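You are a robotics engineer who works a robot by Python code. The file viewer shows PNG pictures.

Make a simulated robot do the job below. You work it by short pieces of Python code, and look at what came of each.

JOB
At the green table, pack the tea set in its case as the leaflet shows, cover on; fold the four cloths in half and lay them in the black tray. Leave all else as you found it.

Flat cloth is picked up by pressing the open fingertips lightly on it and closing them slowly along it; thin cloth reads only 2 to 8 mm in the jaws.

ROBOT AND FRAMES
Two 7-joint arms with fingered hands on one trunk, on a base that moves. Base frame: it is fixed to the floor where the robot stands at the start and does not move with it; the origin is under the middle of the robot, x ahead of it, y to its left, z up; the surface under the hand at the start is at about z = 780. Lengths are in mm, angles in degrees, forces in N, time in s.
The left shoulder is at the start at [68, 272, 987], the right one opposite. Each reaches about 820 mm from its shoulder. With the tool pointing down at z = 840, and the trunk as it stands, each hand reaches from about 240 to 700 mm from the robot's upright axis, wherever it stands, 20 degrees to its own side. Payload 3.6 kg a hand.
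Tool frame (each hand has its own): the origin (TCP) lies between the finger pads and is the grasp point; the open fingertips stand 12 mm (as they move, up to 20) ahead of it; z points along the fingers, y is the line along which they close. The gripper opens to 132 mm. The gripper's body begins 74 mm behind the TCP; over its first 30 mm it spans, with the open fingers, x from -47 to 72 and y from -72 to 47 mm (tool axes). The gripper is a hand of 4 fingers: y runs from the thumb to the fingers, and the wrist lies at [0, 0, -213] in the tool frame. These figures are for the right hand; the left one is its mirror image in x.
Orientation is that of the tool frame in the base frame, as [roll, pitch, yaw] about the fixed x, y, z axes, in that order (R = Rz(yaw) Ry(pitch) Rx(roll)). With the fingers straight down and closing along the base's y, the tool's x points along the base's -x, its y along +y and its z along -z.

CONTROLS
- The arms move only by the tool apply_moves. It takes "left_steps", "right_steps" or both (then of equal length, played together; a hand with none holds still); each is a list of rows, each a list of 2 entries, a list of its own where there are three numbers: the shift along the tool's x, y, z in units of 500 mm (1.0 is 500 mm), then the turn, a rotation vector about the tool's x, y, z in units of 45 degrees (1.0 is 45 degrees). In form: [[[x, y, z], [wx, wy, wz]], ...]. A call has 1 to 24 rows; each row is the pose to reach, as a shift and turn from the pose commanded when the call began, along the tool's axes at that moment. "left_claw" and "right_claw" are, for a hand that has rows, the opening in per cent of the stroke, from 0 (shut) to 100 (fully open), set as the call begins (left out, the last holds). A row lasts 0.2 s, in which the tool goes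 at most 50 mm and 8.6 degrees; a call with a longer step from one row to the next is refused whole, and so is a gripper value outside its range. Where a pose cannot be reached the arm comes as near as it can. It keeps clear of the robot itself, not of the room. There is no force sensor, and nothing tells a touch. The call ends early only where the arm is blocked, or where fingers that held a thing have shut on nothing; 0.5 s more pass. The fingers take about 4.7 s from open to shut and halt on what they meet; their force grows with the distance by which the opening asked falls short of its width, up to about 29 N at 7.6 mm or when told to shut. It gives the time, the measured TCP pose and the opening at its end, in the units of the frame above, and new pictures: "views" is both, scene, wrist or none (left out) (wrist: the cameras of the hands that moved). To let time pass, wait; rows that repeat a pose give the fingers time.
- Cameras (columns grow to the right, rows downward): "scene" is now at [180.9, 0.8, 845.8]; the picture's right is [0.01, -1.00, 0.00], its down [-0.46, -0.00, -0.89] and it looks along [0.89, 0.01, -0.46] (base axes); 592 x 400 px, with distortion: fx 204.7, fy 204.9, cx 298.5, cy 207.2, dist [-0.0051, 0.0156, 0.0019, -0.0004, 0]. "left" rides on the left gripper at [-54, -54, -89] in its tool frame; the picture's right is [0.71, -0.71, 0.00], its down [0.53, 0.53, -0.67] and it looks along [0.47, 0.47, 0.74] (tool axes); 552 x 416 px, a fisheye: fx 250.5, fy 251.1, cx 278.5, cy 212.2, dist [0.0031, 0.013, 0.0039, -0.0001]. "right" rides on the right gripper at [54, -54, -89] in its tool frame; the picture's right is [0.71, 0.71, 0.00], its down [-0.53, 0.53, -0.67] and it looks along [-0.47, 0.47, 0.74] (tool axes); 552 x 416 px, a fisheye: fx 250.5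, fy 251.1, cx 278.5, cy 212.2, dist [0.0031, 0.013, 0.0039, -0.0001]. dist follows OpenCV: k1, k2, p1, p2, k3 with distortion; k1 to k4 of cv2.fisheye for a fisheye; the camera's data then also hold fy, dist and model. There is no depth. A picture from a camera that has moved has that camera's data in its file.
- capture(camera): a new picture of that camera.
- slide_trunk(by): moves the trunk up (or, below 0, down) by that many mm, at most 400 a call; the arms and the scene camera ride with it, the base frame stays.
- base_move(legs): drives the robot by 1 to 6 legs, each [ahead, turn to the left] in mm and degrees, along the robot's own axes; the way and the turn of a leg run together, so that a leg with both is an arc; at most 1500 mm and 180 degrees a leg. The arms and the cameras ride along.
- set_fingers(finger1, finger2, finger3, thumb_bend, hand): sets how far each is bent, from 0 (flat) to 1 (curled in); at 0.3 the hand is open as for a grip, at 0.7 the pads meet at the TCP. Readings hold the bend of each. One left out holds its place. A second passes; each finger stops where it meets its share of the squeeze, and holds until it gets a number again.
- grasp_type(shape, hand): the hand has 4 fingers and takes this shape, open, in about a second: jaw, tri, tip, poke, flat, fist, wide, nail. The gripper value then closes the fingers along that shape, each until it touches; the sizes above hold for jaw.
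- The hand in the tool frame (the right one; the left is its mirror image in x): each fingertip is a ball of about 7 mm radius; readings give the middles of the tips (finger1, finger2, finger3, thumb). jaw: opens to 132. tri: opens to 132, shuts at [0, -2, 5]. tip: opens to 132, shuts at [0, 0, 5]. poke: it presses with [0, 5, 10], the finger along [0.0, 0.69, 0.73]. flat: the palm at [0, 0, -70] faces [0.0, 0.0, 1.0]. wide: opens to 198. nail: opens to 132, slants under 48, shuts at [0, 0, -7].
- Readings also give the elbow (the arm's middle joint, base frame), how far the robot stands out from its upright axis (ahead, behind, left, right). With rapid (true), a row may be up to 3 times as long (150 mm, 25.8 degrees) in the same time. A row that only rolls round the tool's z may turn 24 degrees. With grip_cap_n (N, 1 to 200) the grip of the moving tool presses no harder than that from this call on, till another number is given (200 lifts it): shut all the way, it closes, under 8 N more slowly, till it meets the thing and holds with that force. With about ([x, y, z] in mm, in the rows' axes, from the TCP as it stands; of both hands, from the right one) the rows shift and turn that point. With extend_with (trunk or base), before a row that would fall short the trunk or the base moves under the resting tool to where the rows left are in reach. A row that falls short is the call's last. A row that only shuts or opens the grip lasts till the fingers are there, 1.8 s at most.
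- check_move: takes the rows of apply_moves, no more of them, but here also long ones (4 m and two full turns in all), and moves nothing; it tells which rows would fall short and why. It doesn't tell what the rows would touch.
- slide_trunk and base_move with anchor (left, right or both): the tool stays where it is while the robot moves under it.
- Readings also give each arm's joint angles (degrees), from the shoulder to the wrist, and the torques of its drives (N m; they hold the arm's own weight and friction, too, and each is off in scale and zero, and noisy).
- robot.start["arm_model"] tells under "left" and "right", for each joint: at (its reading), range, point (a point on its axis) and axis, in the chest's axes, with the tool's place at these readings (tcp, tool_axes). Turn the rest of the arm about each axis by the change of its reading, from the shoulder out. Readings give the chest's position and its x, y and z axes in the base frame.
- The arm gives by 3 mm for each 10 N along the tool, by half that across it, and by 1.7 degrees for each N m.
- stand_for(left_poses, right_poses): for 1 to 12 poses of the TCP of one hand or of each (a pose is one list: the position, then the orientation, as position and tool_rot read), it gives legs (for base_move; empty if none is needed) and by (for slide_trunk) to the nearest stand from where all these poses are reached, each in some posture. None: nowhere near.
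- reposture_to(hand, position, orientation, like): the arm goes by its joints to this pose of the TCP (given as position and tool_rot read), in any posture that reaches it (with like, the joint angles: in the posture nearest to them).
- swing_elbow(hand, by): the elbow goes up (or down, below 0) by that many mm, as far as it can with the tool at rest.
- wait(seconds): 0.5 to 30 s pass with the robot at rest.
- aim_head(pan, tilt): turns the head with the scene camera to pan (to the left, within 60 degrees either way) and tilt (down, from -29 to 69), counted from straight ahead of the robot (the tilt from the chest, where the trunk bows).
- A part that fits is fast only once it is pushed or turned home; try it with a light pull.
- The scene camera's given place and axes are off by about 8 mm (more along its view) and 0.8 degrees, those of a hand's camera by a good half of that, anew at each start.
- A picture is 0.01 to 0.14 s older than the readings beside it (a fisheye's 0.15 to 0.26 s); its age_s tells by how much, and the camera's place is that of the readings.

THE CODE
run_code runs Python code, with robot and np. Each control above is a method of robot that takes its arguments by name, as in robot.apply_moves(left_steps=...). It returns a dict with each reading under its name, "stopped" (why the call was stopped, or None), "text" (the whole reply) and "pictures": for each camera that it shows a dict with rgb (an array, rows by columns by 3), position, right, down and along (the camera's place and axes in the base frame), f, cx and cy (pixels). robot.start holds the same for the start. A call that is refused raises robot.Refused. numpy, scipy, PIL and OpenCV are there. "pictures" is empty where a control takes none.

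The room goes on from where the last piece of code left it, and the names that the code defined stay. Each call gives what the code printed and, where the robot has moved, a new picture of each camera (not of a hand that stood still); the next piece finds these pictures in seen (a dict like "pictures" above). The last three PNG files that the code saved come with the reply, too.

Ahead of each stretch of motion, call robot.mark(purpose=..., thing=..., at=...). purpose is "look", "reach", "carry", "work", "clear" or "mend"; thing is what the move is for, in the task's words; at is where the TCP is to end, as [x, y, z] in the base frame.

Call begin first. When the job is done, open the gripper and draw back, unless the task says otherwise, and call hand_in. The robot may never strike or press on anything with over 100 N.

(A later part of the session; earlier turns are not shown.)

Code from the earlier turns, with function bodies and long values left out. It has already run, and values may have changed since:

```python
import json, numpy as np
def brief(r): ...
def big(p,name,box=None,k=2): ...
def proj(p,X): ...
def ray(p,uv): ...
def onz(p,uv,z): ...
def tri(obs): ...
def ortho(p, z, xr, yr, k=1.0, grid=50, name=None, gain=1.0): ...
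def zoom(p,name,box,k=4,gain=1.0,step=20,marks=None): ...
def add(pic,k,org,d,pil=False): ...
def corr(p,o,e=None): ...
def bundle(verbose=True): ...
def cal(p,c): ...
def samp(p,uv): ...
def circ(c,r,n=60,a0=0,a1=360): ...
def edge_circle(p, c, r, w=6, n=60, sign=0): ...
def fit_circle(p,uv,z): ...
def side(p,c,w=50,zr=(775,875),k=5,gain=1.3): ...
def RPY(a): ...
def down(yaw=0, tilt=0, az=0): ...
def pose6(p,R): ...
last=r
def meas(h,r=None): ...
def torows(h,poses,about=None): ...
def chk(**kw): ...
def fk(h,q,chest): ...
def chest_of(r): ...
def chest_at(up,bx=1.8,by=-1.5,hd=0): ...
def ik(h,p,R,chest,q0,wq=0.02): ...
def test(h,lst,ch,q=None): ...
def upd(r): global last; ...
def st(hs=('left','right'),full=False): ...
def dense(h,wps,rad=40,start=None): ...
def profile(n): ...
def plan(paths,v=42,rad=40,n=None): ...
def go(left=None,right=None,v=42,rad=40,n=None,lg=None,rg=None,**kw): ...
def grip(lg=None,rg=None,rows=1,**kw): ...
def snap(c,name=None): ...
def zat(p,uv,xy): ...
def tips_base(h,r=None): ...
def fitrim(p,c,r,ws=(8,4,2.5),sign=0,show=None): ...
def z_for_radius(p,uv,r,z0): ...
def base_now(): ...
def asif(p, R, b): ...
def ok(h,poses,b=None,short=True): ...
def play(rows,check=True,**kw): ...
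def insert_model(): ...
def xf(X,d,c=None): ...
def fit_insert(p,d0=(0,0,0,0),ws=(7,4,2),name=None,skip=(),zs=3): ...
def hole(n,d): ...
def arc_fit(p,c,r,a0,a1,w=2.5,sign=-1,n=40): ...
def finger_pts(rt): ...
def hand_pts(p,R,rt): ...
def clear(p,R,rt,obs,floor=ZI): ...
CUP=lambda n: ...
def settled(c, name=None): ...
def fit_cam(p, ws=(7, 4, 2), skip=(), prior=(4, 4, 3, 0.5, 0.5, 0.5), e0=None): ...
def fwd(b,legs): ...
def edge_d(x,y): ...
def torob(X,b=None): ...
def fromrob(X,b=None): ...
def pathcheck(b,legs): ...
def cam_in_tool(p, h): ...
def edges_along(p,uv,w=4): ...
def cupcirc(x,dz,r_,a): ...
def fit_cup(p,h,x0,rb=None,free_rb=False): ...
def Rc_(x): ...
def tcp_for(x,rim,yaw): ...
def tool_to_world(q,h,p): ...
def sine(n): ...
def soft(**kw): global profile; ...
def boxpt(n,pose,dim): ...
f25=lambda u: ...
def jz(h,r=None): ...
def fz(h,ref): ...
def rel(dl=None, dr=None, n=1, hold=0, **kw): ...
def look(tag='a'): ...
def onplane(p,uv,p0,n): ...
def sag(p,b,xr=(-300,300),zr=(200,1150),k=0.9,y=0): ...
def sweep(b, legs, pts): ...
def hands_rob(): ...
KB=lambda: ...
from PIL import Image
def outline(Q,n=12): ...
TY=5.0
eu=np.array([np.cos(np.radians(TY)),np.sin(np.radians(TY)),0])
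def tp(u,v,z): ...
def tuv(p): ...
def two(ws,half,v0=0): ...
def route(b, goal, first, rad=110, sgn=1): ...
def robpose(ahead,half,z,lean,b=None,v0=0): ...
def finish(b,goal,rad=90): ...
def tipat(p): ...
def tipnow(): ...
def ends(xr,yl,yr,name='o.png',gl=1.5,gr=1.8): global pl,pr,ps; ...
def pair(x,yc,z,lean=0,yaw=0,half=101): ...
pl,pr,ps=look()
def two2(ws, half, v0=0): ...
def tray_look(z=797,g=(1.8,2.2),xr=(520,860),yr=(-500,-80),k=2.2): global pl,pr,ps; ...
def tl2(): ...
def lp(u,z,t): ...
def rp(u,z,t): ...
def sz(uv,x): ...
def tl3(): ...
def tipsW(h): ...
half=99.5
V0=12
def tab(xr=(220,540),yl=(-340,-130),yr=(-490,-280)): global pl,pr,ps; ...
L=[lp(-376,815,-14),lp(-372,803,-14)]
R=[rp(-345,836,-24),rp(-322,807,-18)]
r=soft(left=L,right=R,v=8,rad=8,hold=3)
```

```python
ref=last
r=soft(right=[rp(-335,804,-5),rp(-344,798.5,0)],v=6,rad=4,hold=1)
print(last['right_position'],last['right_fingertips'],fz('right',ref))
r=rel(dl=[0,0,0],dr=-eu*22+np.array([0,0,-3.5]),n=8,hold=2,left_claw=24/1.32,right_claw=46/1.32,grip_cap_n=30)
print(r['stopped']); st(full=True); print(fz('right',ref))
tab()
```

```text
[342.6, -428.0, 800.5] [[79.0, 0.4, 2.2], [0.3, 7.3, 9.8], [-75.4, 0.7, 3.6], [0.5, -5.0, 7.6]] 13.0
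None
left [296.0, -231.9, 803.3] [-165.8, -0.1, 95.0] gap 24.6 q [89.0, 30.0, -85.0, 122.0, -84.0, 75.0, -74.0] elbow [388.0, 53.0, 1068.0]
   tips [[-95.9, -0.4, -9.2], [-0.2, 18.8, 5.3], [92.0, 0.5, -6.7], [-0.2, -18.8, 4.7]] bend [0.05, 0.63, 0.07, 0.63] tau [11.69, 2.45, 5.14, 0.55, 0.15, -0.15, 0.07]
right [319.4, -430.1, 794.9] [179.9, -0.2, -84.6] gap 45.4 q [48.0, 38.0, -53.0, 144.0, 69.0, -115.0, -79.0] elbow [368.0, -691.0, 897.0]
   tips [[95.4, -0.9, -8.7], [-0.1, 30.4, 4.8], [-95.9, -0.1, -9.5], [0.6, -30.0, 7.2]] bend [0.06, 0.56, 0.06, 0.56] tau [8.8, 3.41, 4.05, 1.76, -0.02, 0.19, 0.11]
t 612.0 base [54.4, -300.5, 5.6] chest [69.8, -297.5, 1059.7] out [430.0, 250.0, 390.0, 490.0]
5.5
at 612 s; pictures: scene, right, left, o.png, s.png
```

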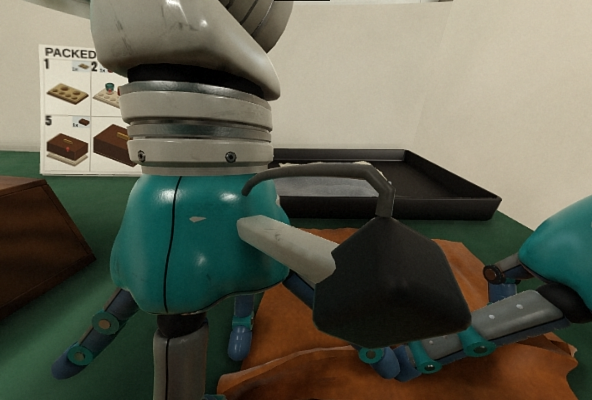

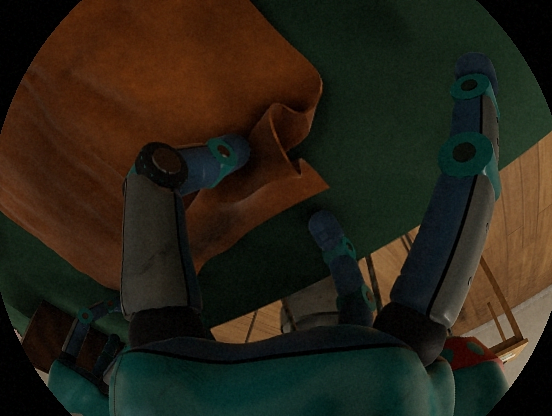

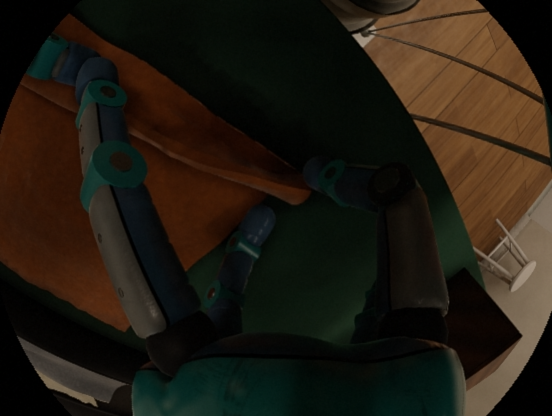

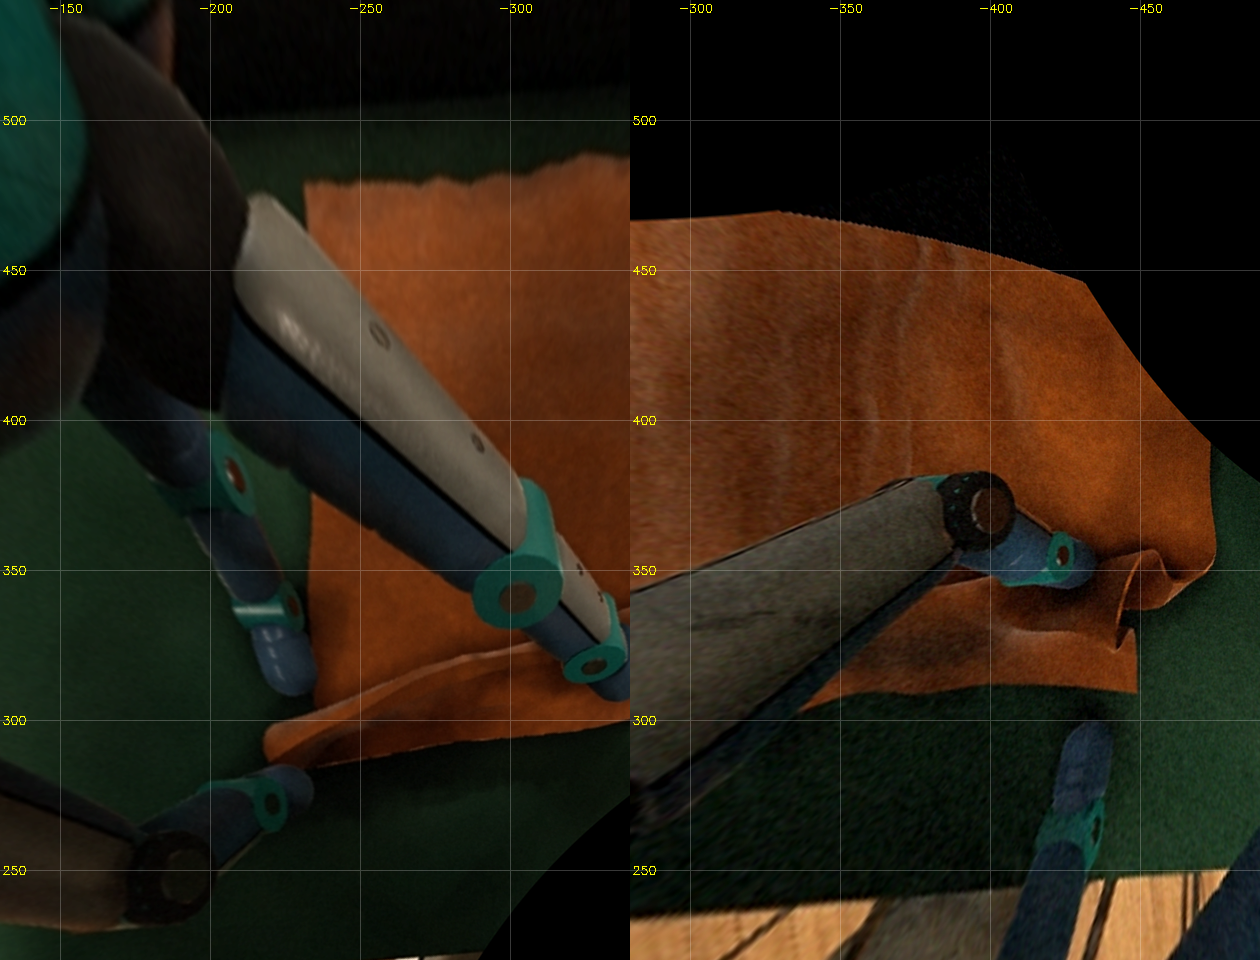

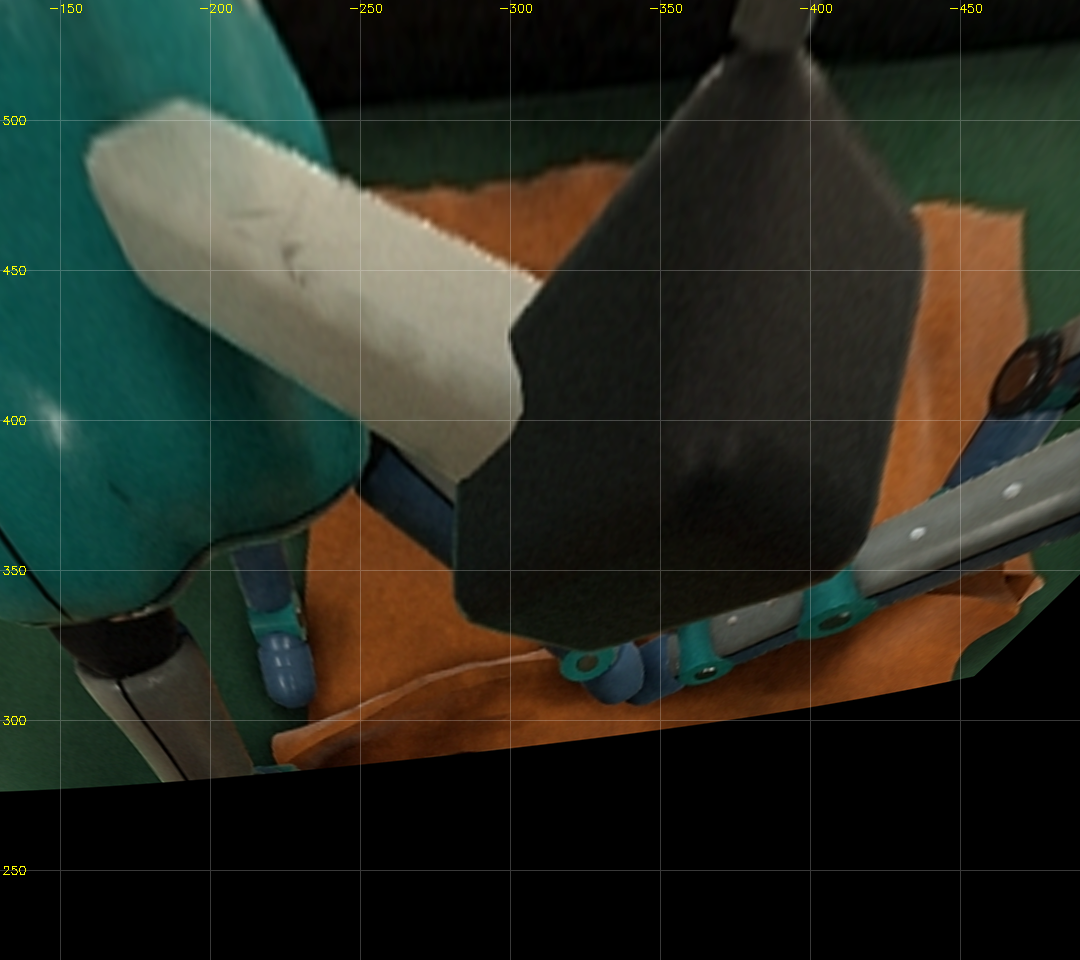

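```python
robot.mark(purpose='clear',thing='orange cloth',at=tp(-330,V0,880).round().tolist())
L=[lp(-365,835,-12),(tp(-300,V0+half+25,885),down(TY-90,0,TY))]; R=[rp(-362,830,0),(tp(-300,V0-half-25,885),down(TY+90,0,TY))]
r=soft(left=L,right=R,v=20,rad=20)
r=upd(robot.base_move(legs=[[-110,0]]))
r=upd(robot.wait(seconds=0.5))
print(r['stopped']); st()
tab()
zoom(ps,'z.png',(170,200,520,380),5,1.5)
```

```text
Traceback (most recent call last):
  File "code211", line 3, in <module>
    r=soft(left=L,right=R,v=20,rad=20)
  File "code63", line 8, in soft
    try: return go(**kw)
                ~~^^^^^^
  File "code13", line 52, in go
    return play(plan(paths,v,rad,n),claw=claw,**kw)
  File "code20", line 8, in play
    if 'fall short' in t: raise RuntimeError('NOT MOVED: '+t)
                          ^^^^^^^^^^^^^^^^^^^^^^^^^^^^^^^^^^^
RuntimeError: NOT MOVED: right hand would fall short: row 2, 3 (row 2: joint 4, 6 at its end (1 is at the shoulder); short by 12.0 mm and 0.0 degrees; another posture of the arm reaches the last pose; with extend_with the robot looks for a place from which the rows are in reach)
left fingertips at the last pose, as now bent (base frame): [[373.0, -297.0, 893.0], [384.0, -200.0, 879.0], [357.0, -109.0, 891.0], [346.0, -203.0, 879.0]]
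right fingertips at the last pose, as now bent (base frame): [[395.0, -546.0, 893.0], [357.0, -452.0, 879.0], [379.0, -354.0, 893.0], [417.0, -447.0, 878.0]]
at 612 s; pictures: scene
```

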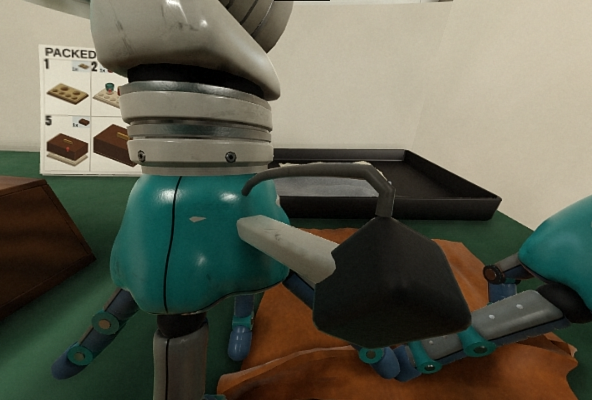

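```python
for W in ([rp(-362,806,-6),rp(-358,830,-14),(tp(-300,V0-half-25,885),down(TY+90,-15,TY))],
          [rp(-360,810,-10),rp(-345,835,-20),(tp(-300,V0-half-25,885),down(TY+90,-15,TY))]):
    print(ok('right',W))
print(ok('left',[lp(-365,835,-14),(tp(-300,V0+half+25,885),down(TY-90,-10,TY))]))
```

```text
every row is in reach
every row is in reach
every row is in reach
at 612 s; pictures: scene
```

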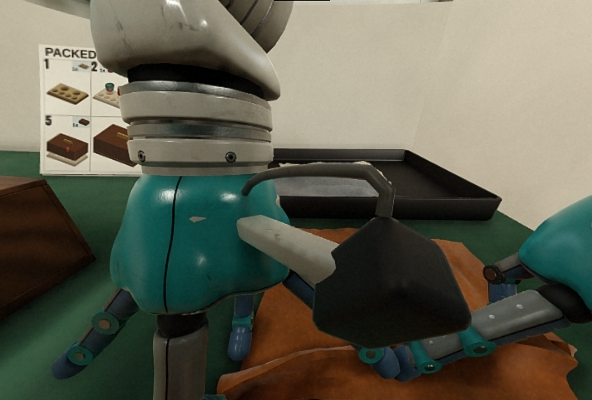

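```python
robot.mark(purpose='clear',thing='orange cloth',at=tp(-350,V0,885).round().tolist())
L=[lp(-365,832,-14),(tp(-240,V0+half+20,885),down(TY-90,0,TY))]; R=[rp(-362,806,-6),rp(-356,830,-14),(tp(-240,V0-half-20,885),down(TY+90,0,TY))]
r=soft(left=L,right=R,v=22,rad=15)
r=upd(robot.base_move(legs=[[-110,0]]))
r=upd(robot.wait(seconds=0.5))
print(r['stopped']); st()
tab()
zoom(ps,'z.png',(170,180,520,360),5,1.5)
```

```text
None
left [315.7, -212.4, 884.6] [179.9, 0.0, 94.9] gap 24.6 q [98.0, 39.0, -79.0, 111.0, -82.0, 83.0, -89.0] elbow [266.0, 71.0, 1132.0]
right [336.3, -450.7, 884.8] [179.7, 0.2, -85.1] gap 45.3 q [75.0, 55.0, -57.0, 123.0, 91.0, -98.0, -96.0] elbow [300.0, -735.0, 1056.0]
t 617.1 base [-58.2, -311.9, 5.6] chest [-39.2, -308.5, 1059.3] out [450.0, 260.0, 400.0, 530.0]
at 617 s; pictures: scene, right, left, o.png, s.png, z.png
```

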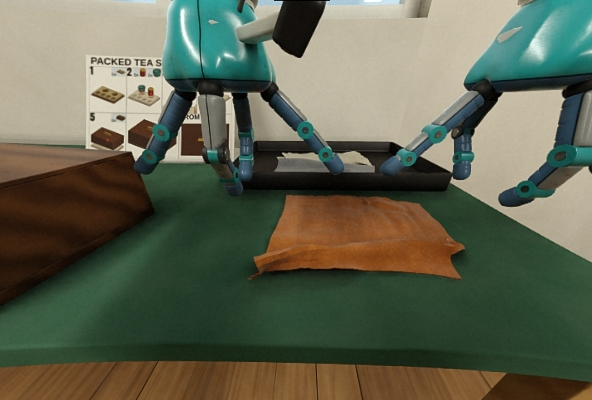

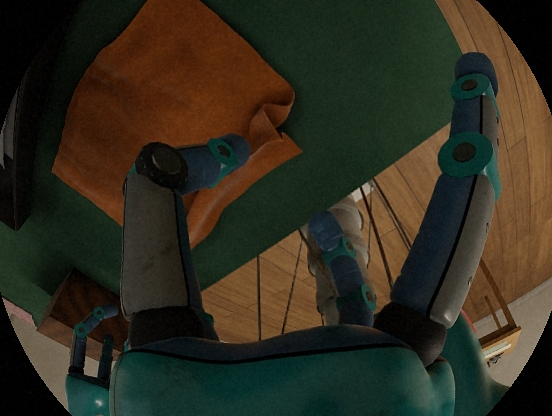

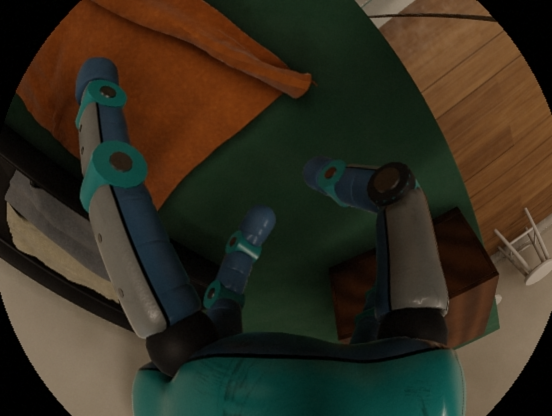

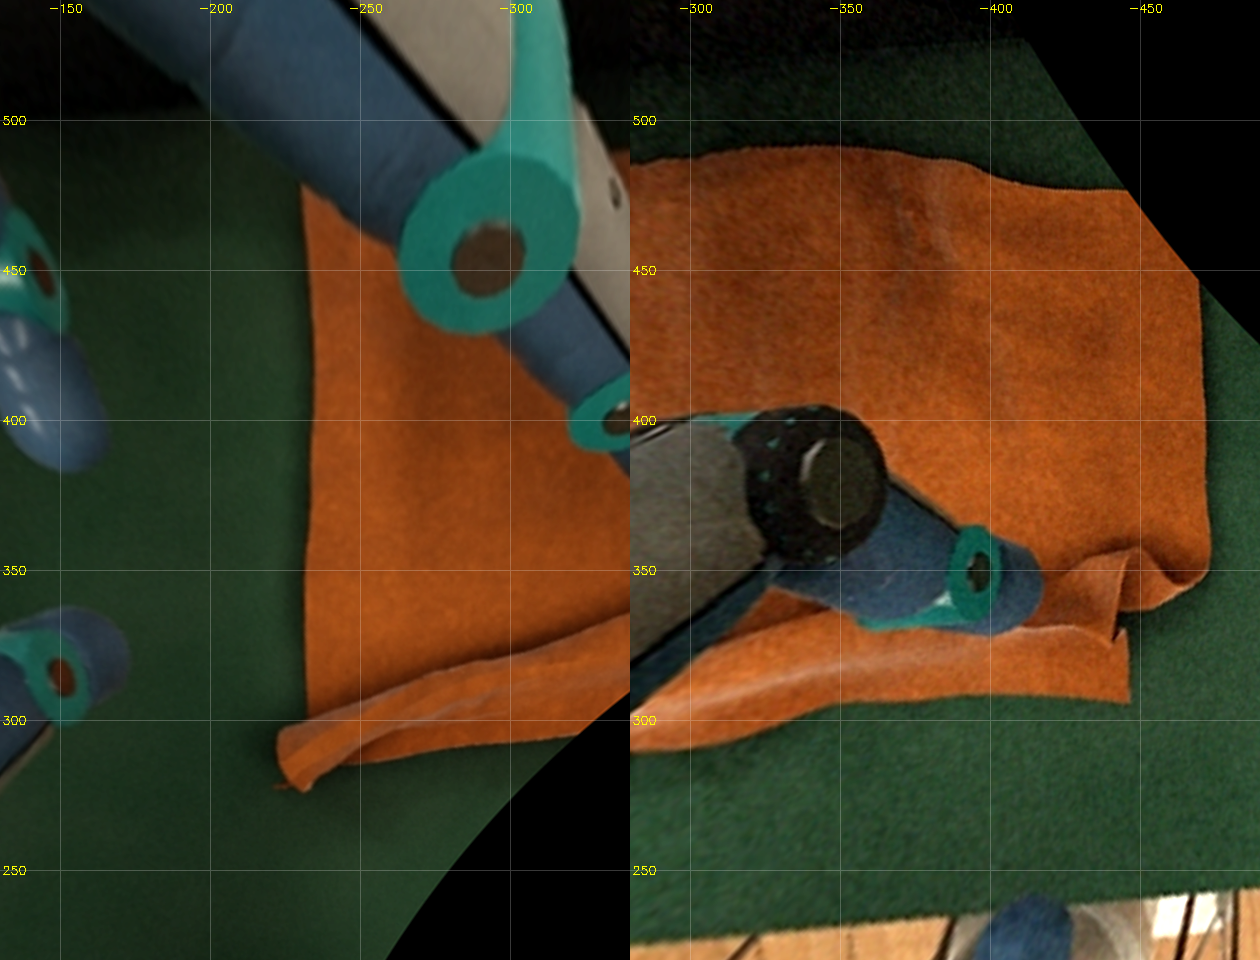

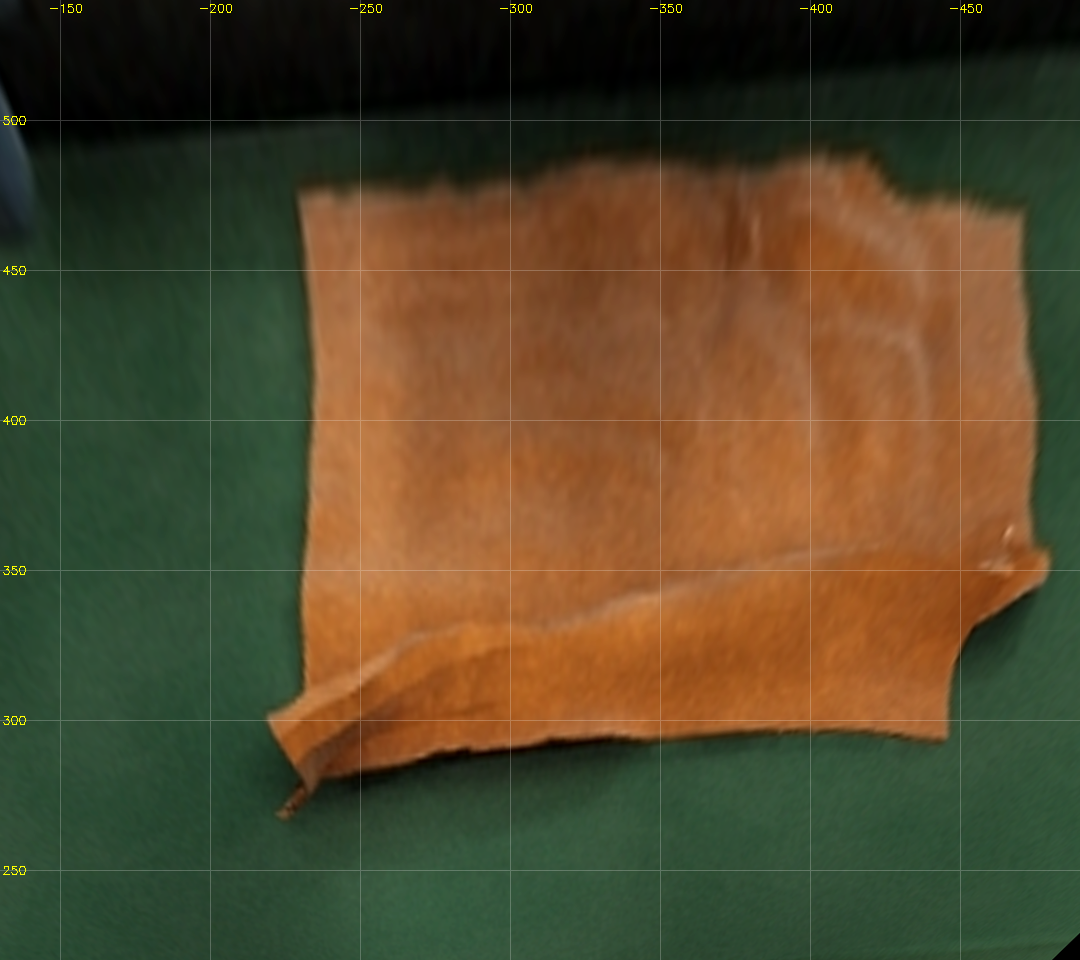

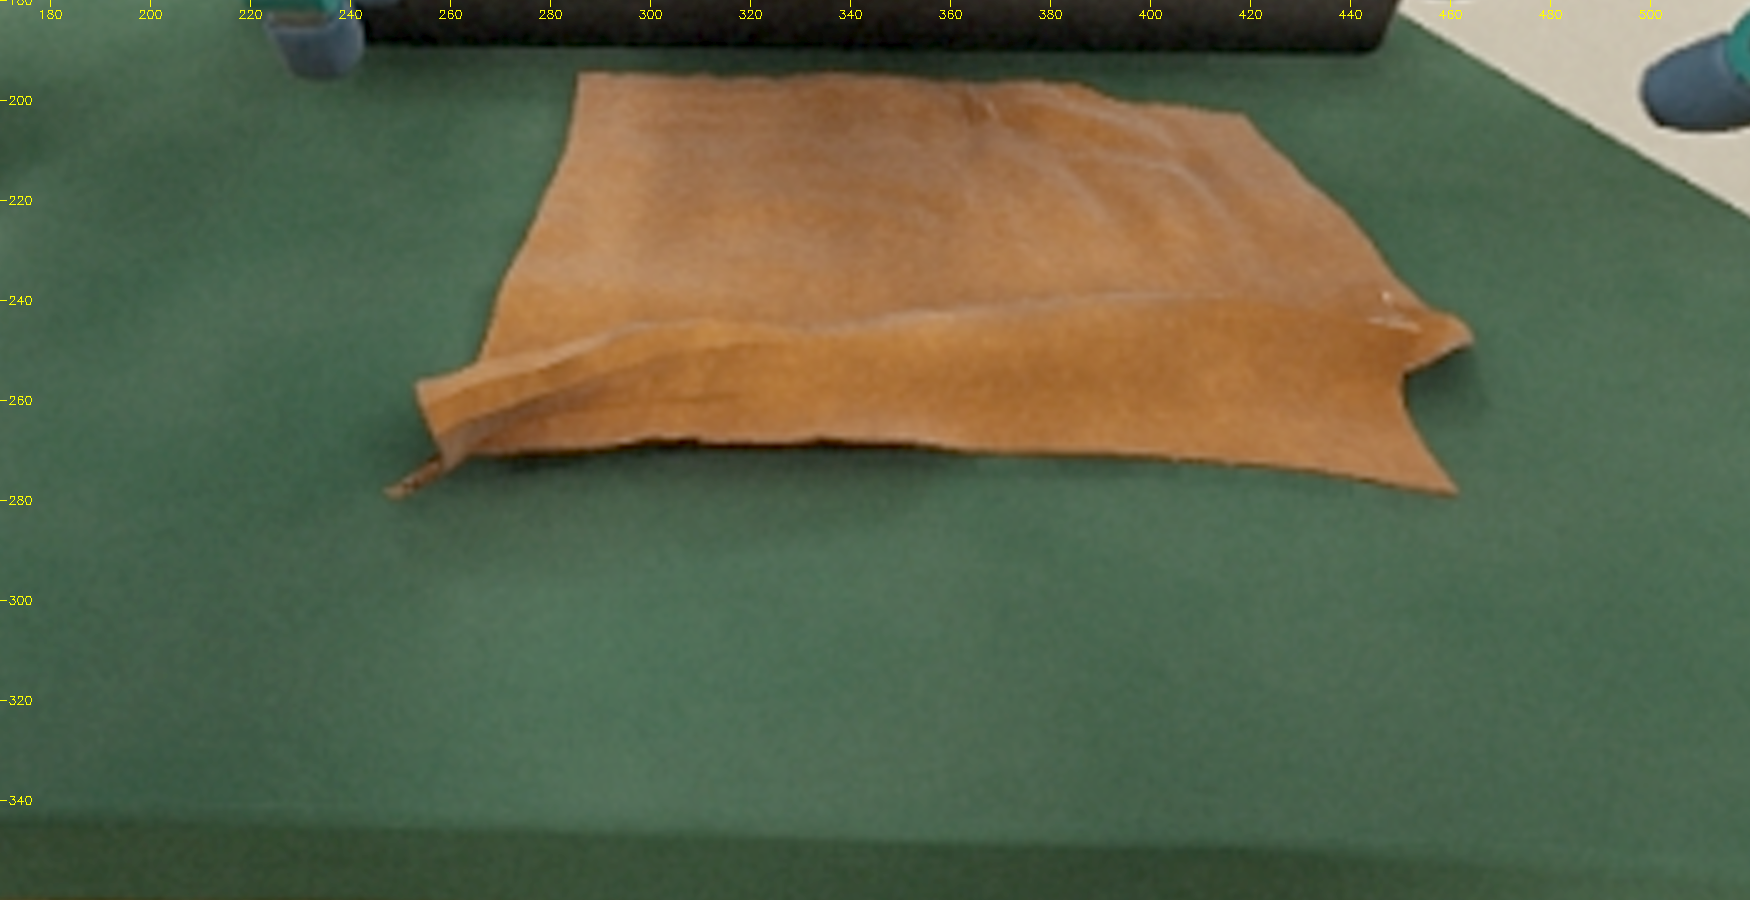

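```python
RLd=down(-3-90,8,0); RRd=down(3+90,8,0)
robot.mark(purpose='mend',thing='orange cloth',at=[308,-345,800])
r=soft(left=[(np.array([297,-250,830.]),RLd),(np.array([297,-252,815.]),RLd)],right=[(np.array([321,-436,830.]),RRd),(np.array([321,-435,815.]),RRd)],v=14,rad=10,hold=3,lg=0,rg=0,grip_cap_n=30)
st(full=True); print(tipsW('left'),tipsW('right'))
ref=last
def tab2():
    tab(xr=(200,500)); zoom(ps,'z.png',(170,180,520,360),5,1.5)
tab2()
```

```text
left [296.9, -252.1, 815.2] [172.1, -0.5, 87.1] gap 0.0 q [95.0, 29.0, -86.0, 115.0, -100.0, 78.0, -82.0] elbow [281.0, 28.0, 1096.0]
   tips [[-77.2, -0.4, 2.7], [0.4, 4.2, 4.5], [76.6, -1.4, 3.0], [-0.3, -2.5, 3.9]] bend [0.26, 0.71, 0.26, 0.71] tau [13.23, 3.82, 5.59, -0.02, -0.02, 0.04, 0.05]
right [320.8, -435.4, 815.1] [-172.2, -0.4, -87.2] gap 0.0 q [69.0, 51.0, -65.0, 130.0, 72.0, -95.0, -86.0] elbow [300.0, -725.0, 1014.0]
   tips [[87.3, -0.2, -1.4], [0.0, 6.6, 4.9], [-88.8, -0.1, -3.4], [0.8, -3.3, 4.4]] bend [0.15, 0.7, 0.13, 0.7] tau [10.66, 4.53, 5.49, 0.95, -0.03, 0.0, 0.05]
t 619.9 base [-58.1, -311.9, 5.6] chest [-39.2, -308.5, 1059.3] out [430.0, 260.0, 370.0, 510.0]
[[293.0, -329.2, 811.8], [301.7, -251.9, 811.3], [299.8, -175.5, 812.7], [294.9, -252.3, 811.0]] [[325.1, -522.6, 817.1], [314.9, -435.7, 809.3], [316.1, -346.7, 817.9], [324.7, -436.0, 811.2]]
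at 620 s; pictures: scene, right, left, o.png, s.png, z.png
```

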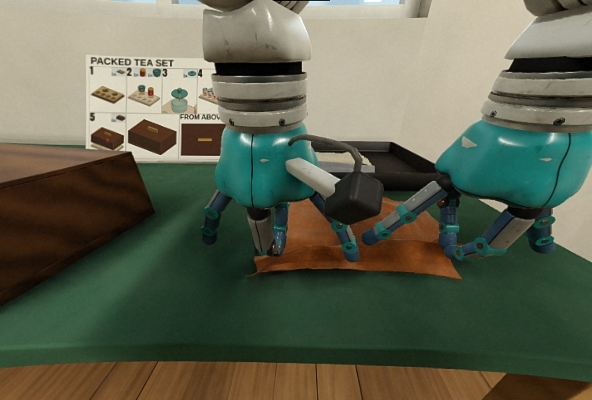

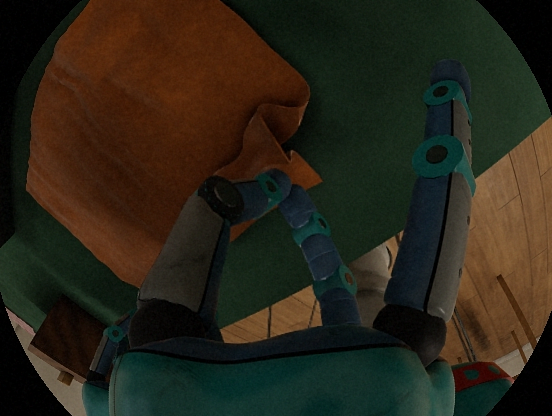

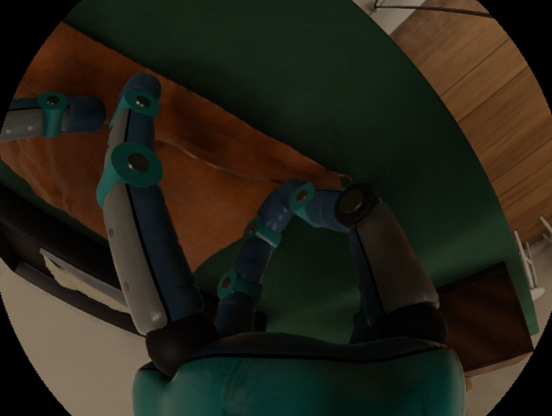

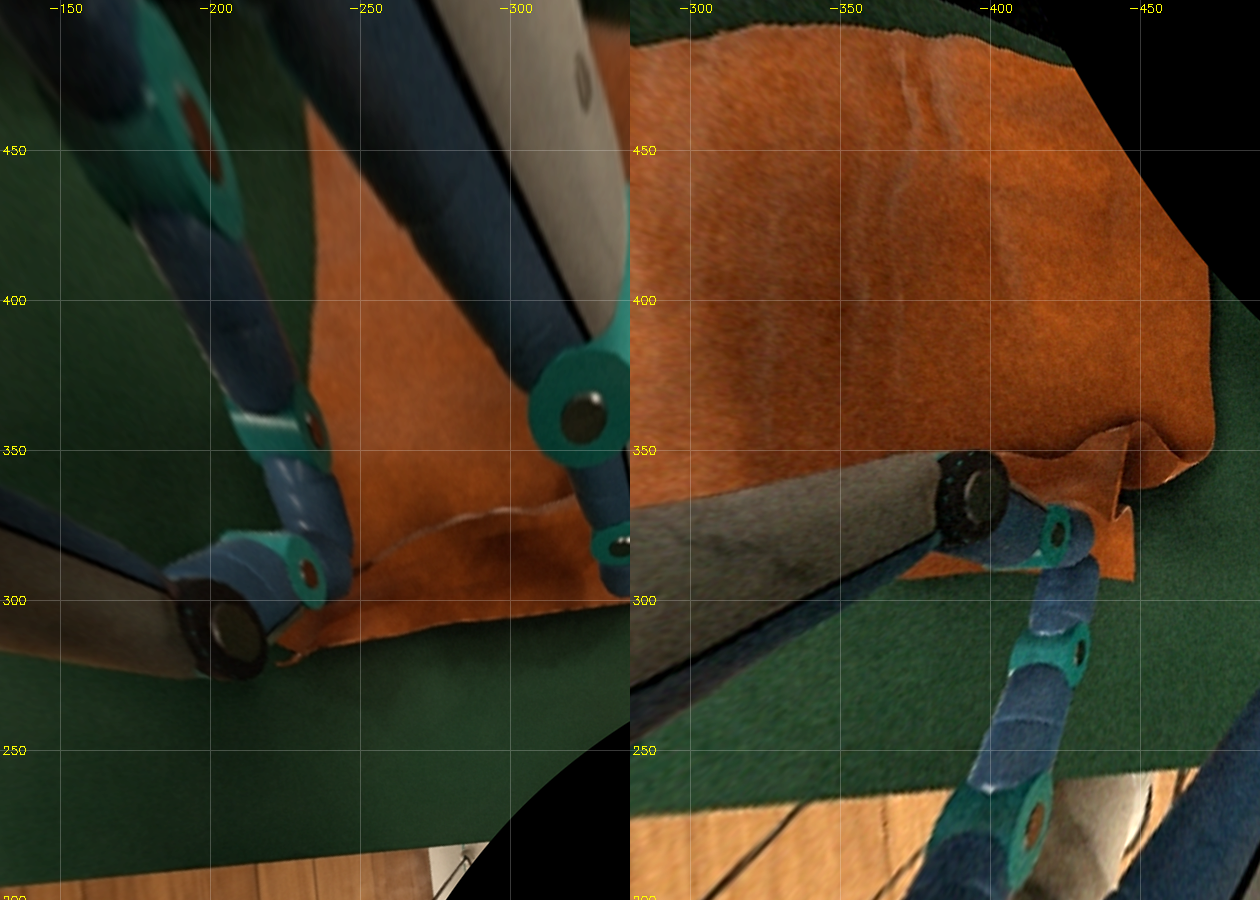

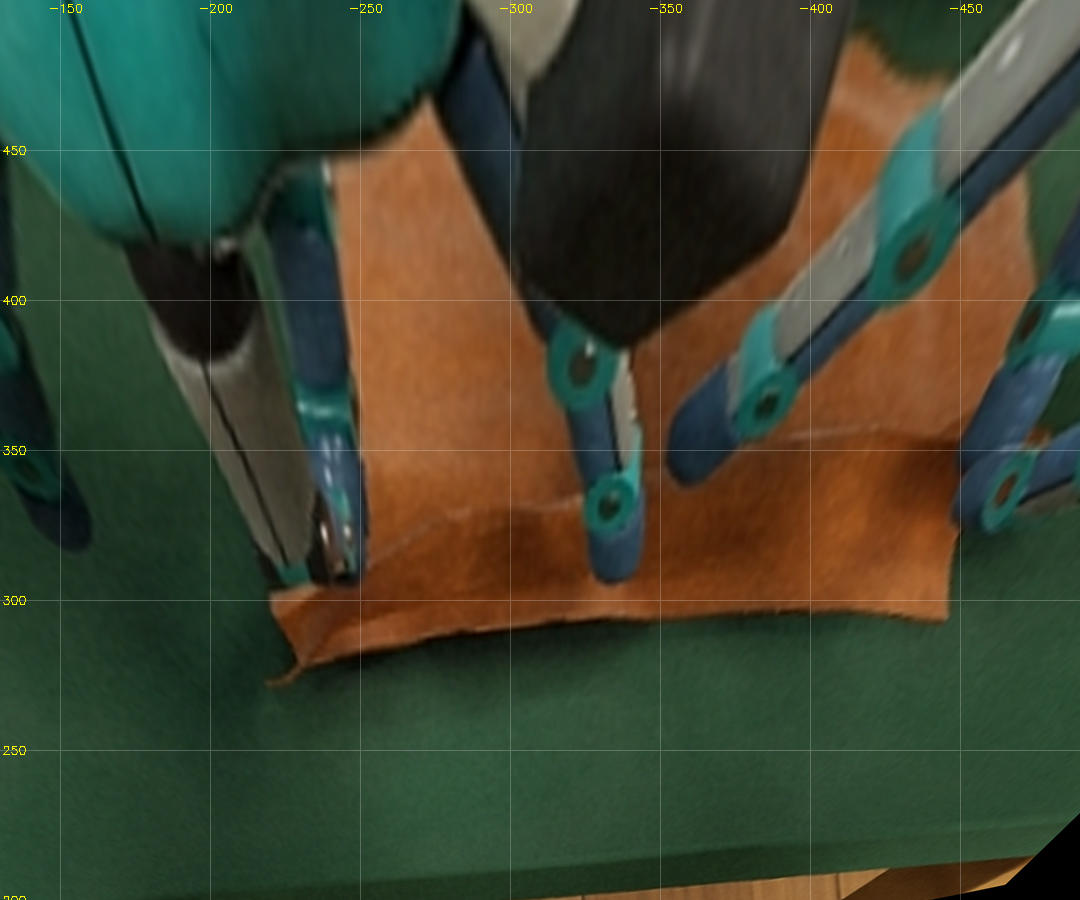

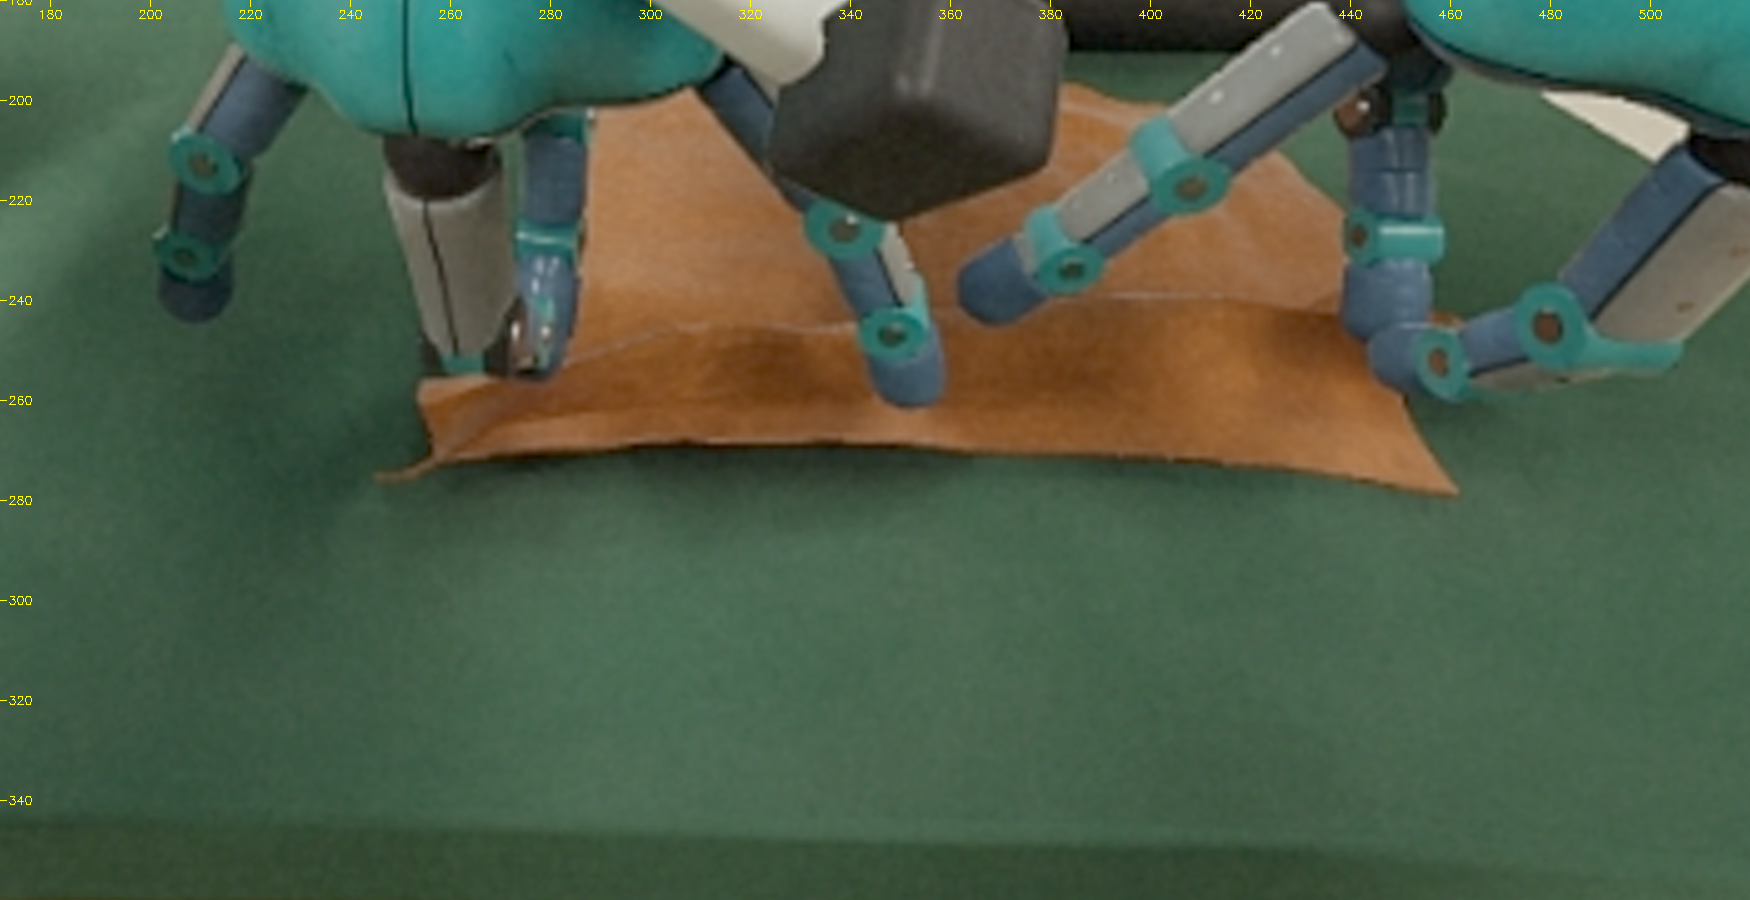

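```python
import inspect
st(full=True)
tab2()
```

```text
left [296.9, -252.1, 815.2] [172.1, -0.5, 87.1] gap 0.0 q [95.0, 29.0, -86.0, 115.0, -100.0, 78.0, -82.0] elbow [281.0, 28.0, 1096.0]
   tips [[-77.2, -0.4, 2.7], [0.4, 4.2, 4.5], [76.6, -1.4, 3.0], [-0.3, -2.5, 3.9]] bend [0.26, 0.71, 0.26, 0.71] tau [13.23, 3.82, 5.59, -0.02, -0.02, 0.04, 0.05]
right [320.8, -435.4, 815.1] [-172.2, -0.4, -87.2] gap 0.0 q [69.0, 51.0, -65.0, 130.0, 72.0, -95.0, -86.0] elbow [300.0, -725.0, 1014.0]
   tips [[87.3, -0.2, -1.4], [0.0, 6.6, 4.9], [-88.8, -0.1, -3.4], [0.8, -3.3, 4.4]] bend [0.15, 0.7, 0.13, 0.7] tau [10.66, 4.53, 5.49, 0.95, -0.03, 0.0, 0.05]
t 619.9 base [-58.1, -311.9, 5.6] chest [-39.2, -308.5, 1059.3] out [430.0, 260.0, 370.0, 510.0]
at 620 s; pictures: o.png, s.png, z.png
```

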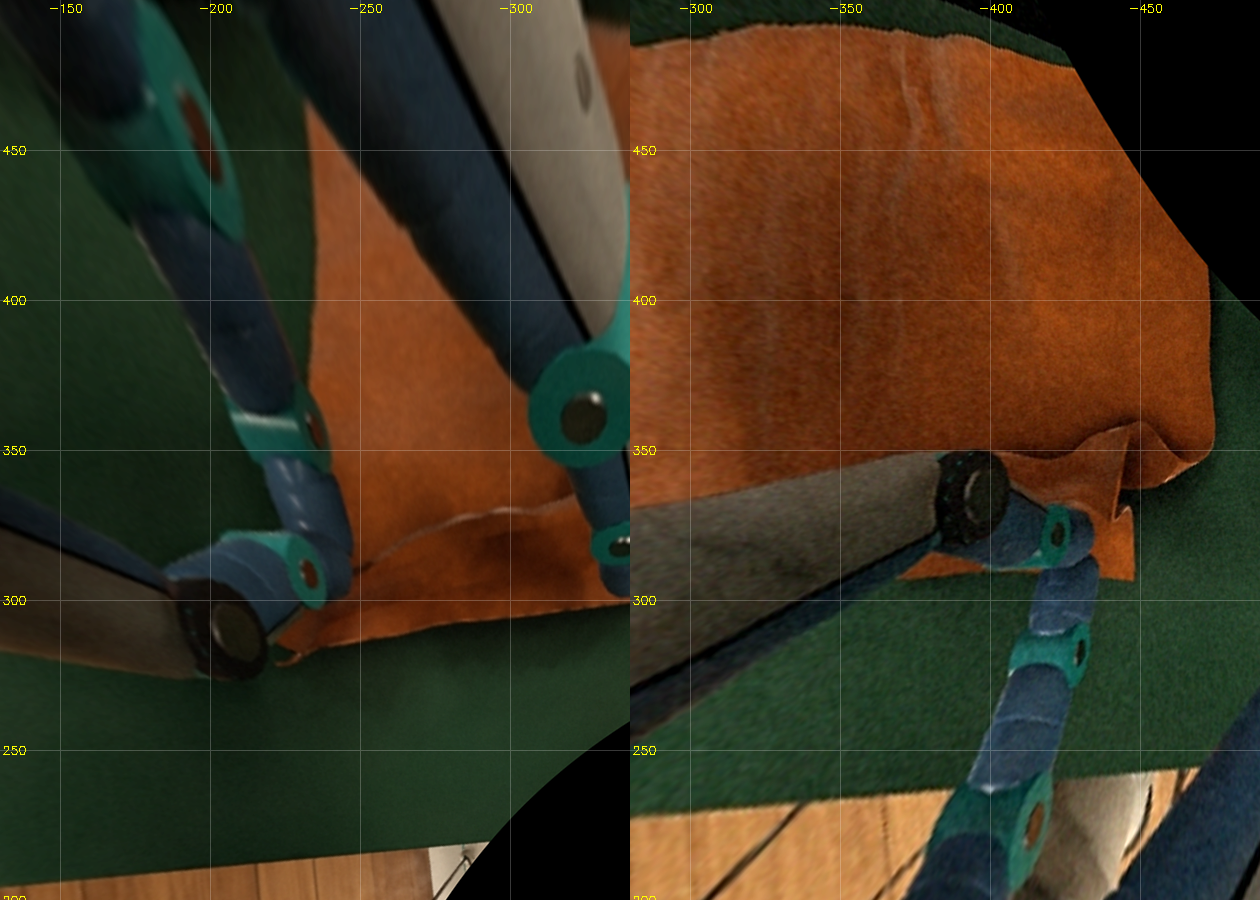

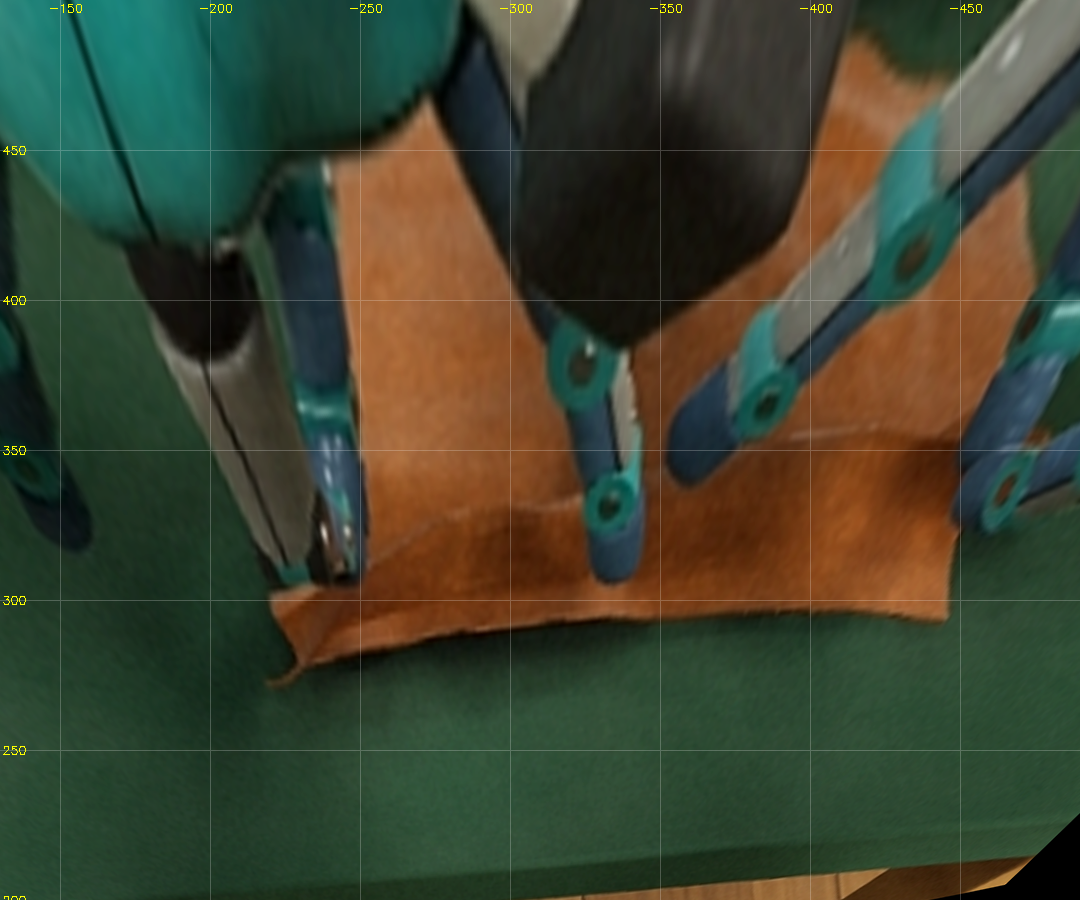

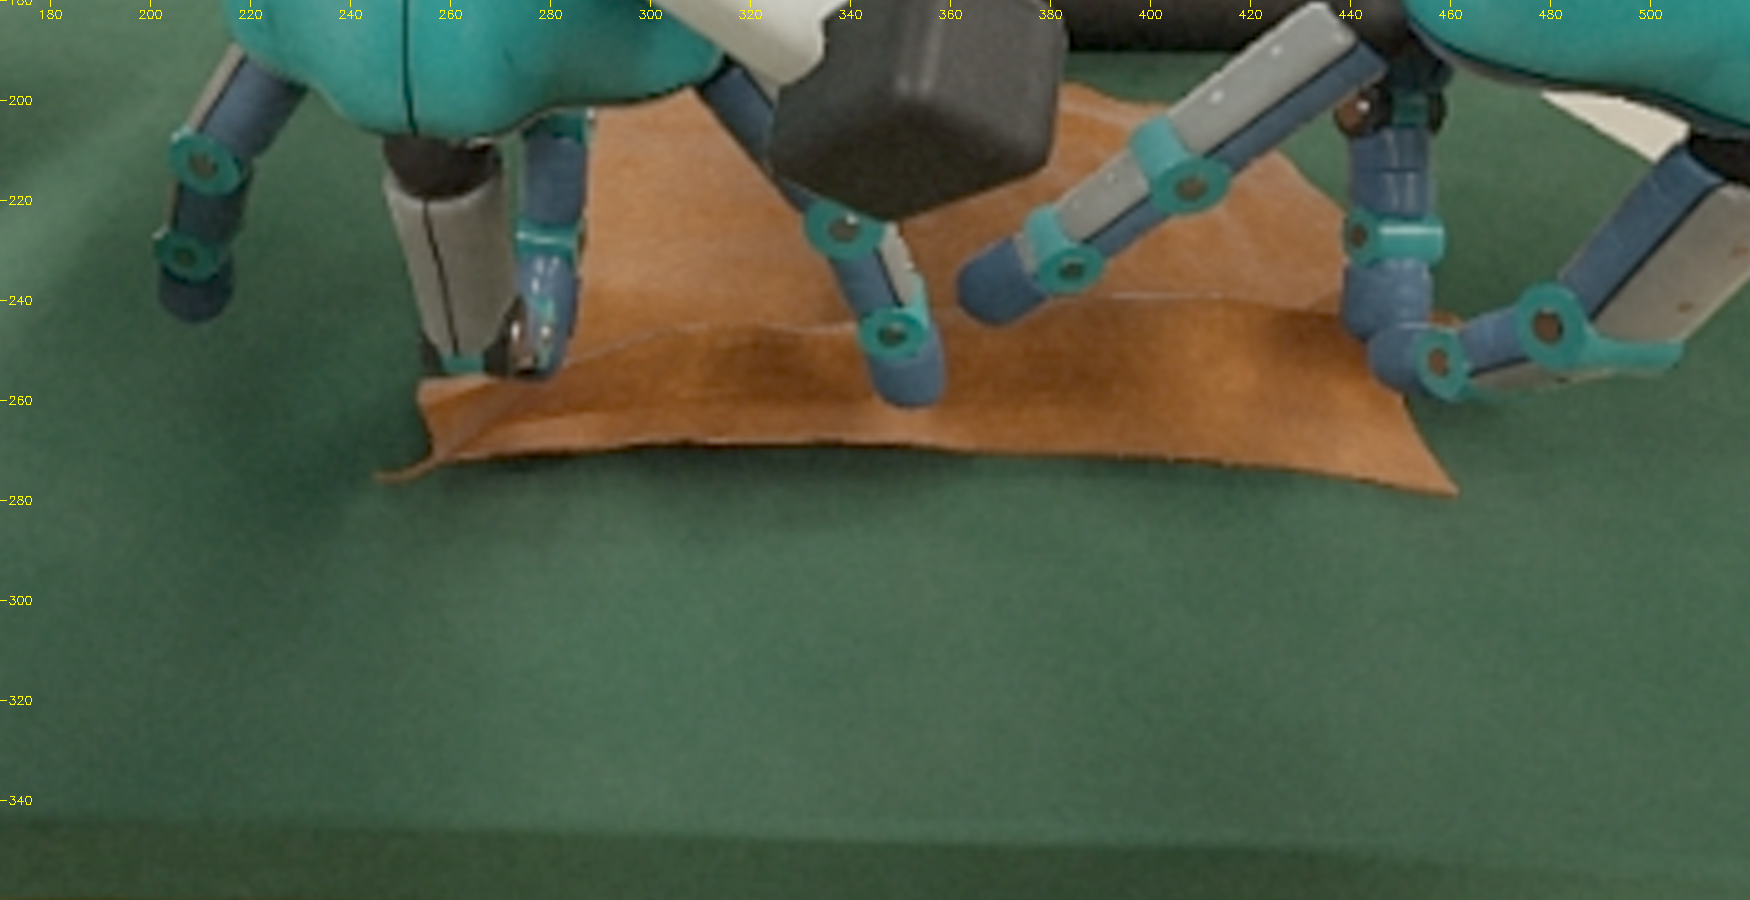

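```python
print(pl['position'],pr['position'],ps['position'])
robot.mark(purpose="mend",thing="orange cloth",at=[290,-258,795])
ref=last
r=soft(left=[(np.array([290,-258,812.]),RLd),(np.array([290,-258,795.]),RLd)],right=[(np.array([317,-435,810.]),RRd),(np.array([316,-435,794.]),RRd)],v=12,rad=5)
st(full=True); print(fz('left',ref),fz('right',ref))
tab2()
```

```text
[ 232.83866776 -305.60970826  896.12113027] [ 364.96812362 -483.22442876  910.38687776] [ 122.8534896  -291.48811404  956.55493089]
left [289.8, -258.1, 796.5] [172.0, -0.5, 87.1] gap 0.0 q [94.0, 27.0, -88.0, 115.0, -102.0, 77.0, -80.0] elbow [283.0, 20.0, 1084.0]
   tips [[-76.8, -0.2, 3.4], [0.4, 4.2, 4.5], [75.8, -0.1, 3.8], [-0.3, -2.5, 3.9]] bend [0.27, 0.71, 0.27, 0.71] tau [12.17, 3.5, 4.23, 0.47, 0.07, -0.06, 0.09]
right [315.5, -434.5, 794.5] [-171.7, -0.4, -86.7] gap 0.0 q [67.0, 50.0, -68.0, 131.0, 68.0, -93.0, -86.0] elbow [297.0, -724.0, 1002.0]
   tips [[88.7, -0.3, -2.5], [0.6, 4.3, 3.9], [-87.5, 0.5, -3.6], [-0.4, -1.8, 2.4]] bend [0.13, 0.71, 0.13, 0.71] tau [10.11, 4.79, 5.3, 1.01, -0.24, -0.01, 0.08]
t 621.2 base [-58.1, -311.9, 5.6] chest [-39.7, -308.5, 1059.4] out [430.0, 260.0, 360.0, 510.0]
4.0 1.2
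at 621 s; pictures: scene, right, left, o.png, s.png, z.png
```

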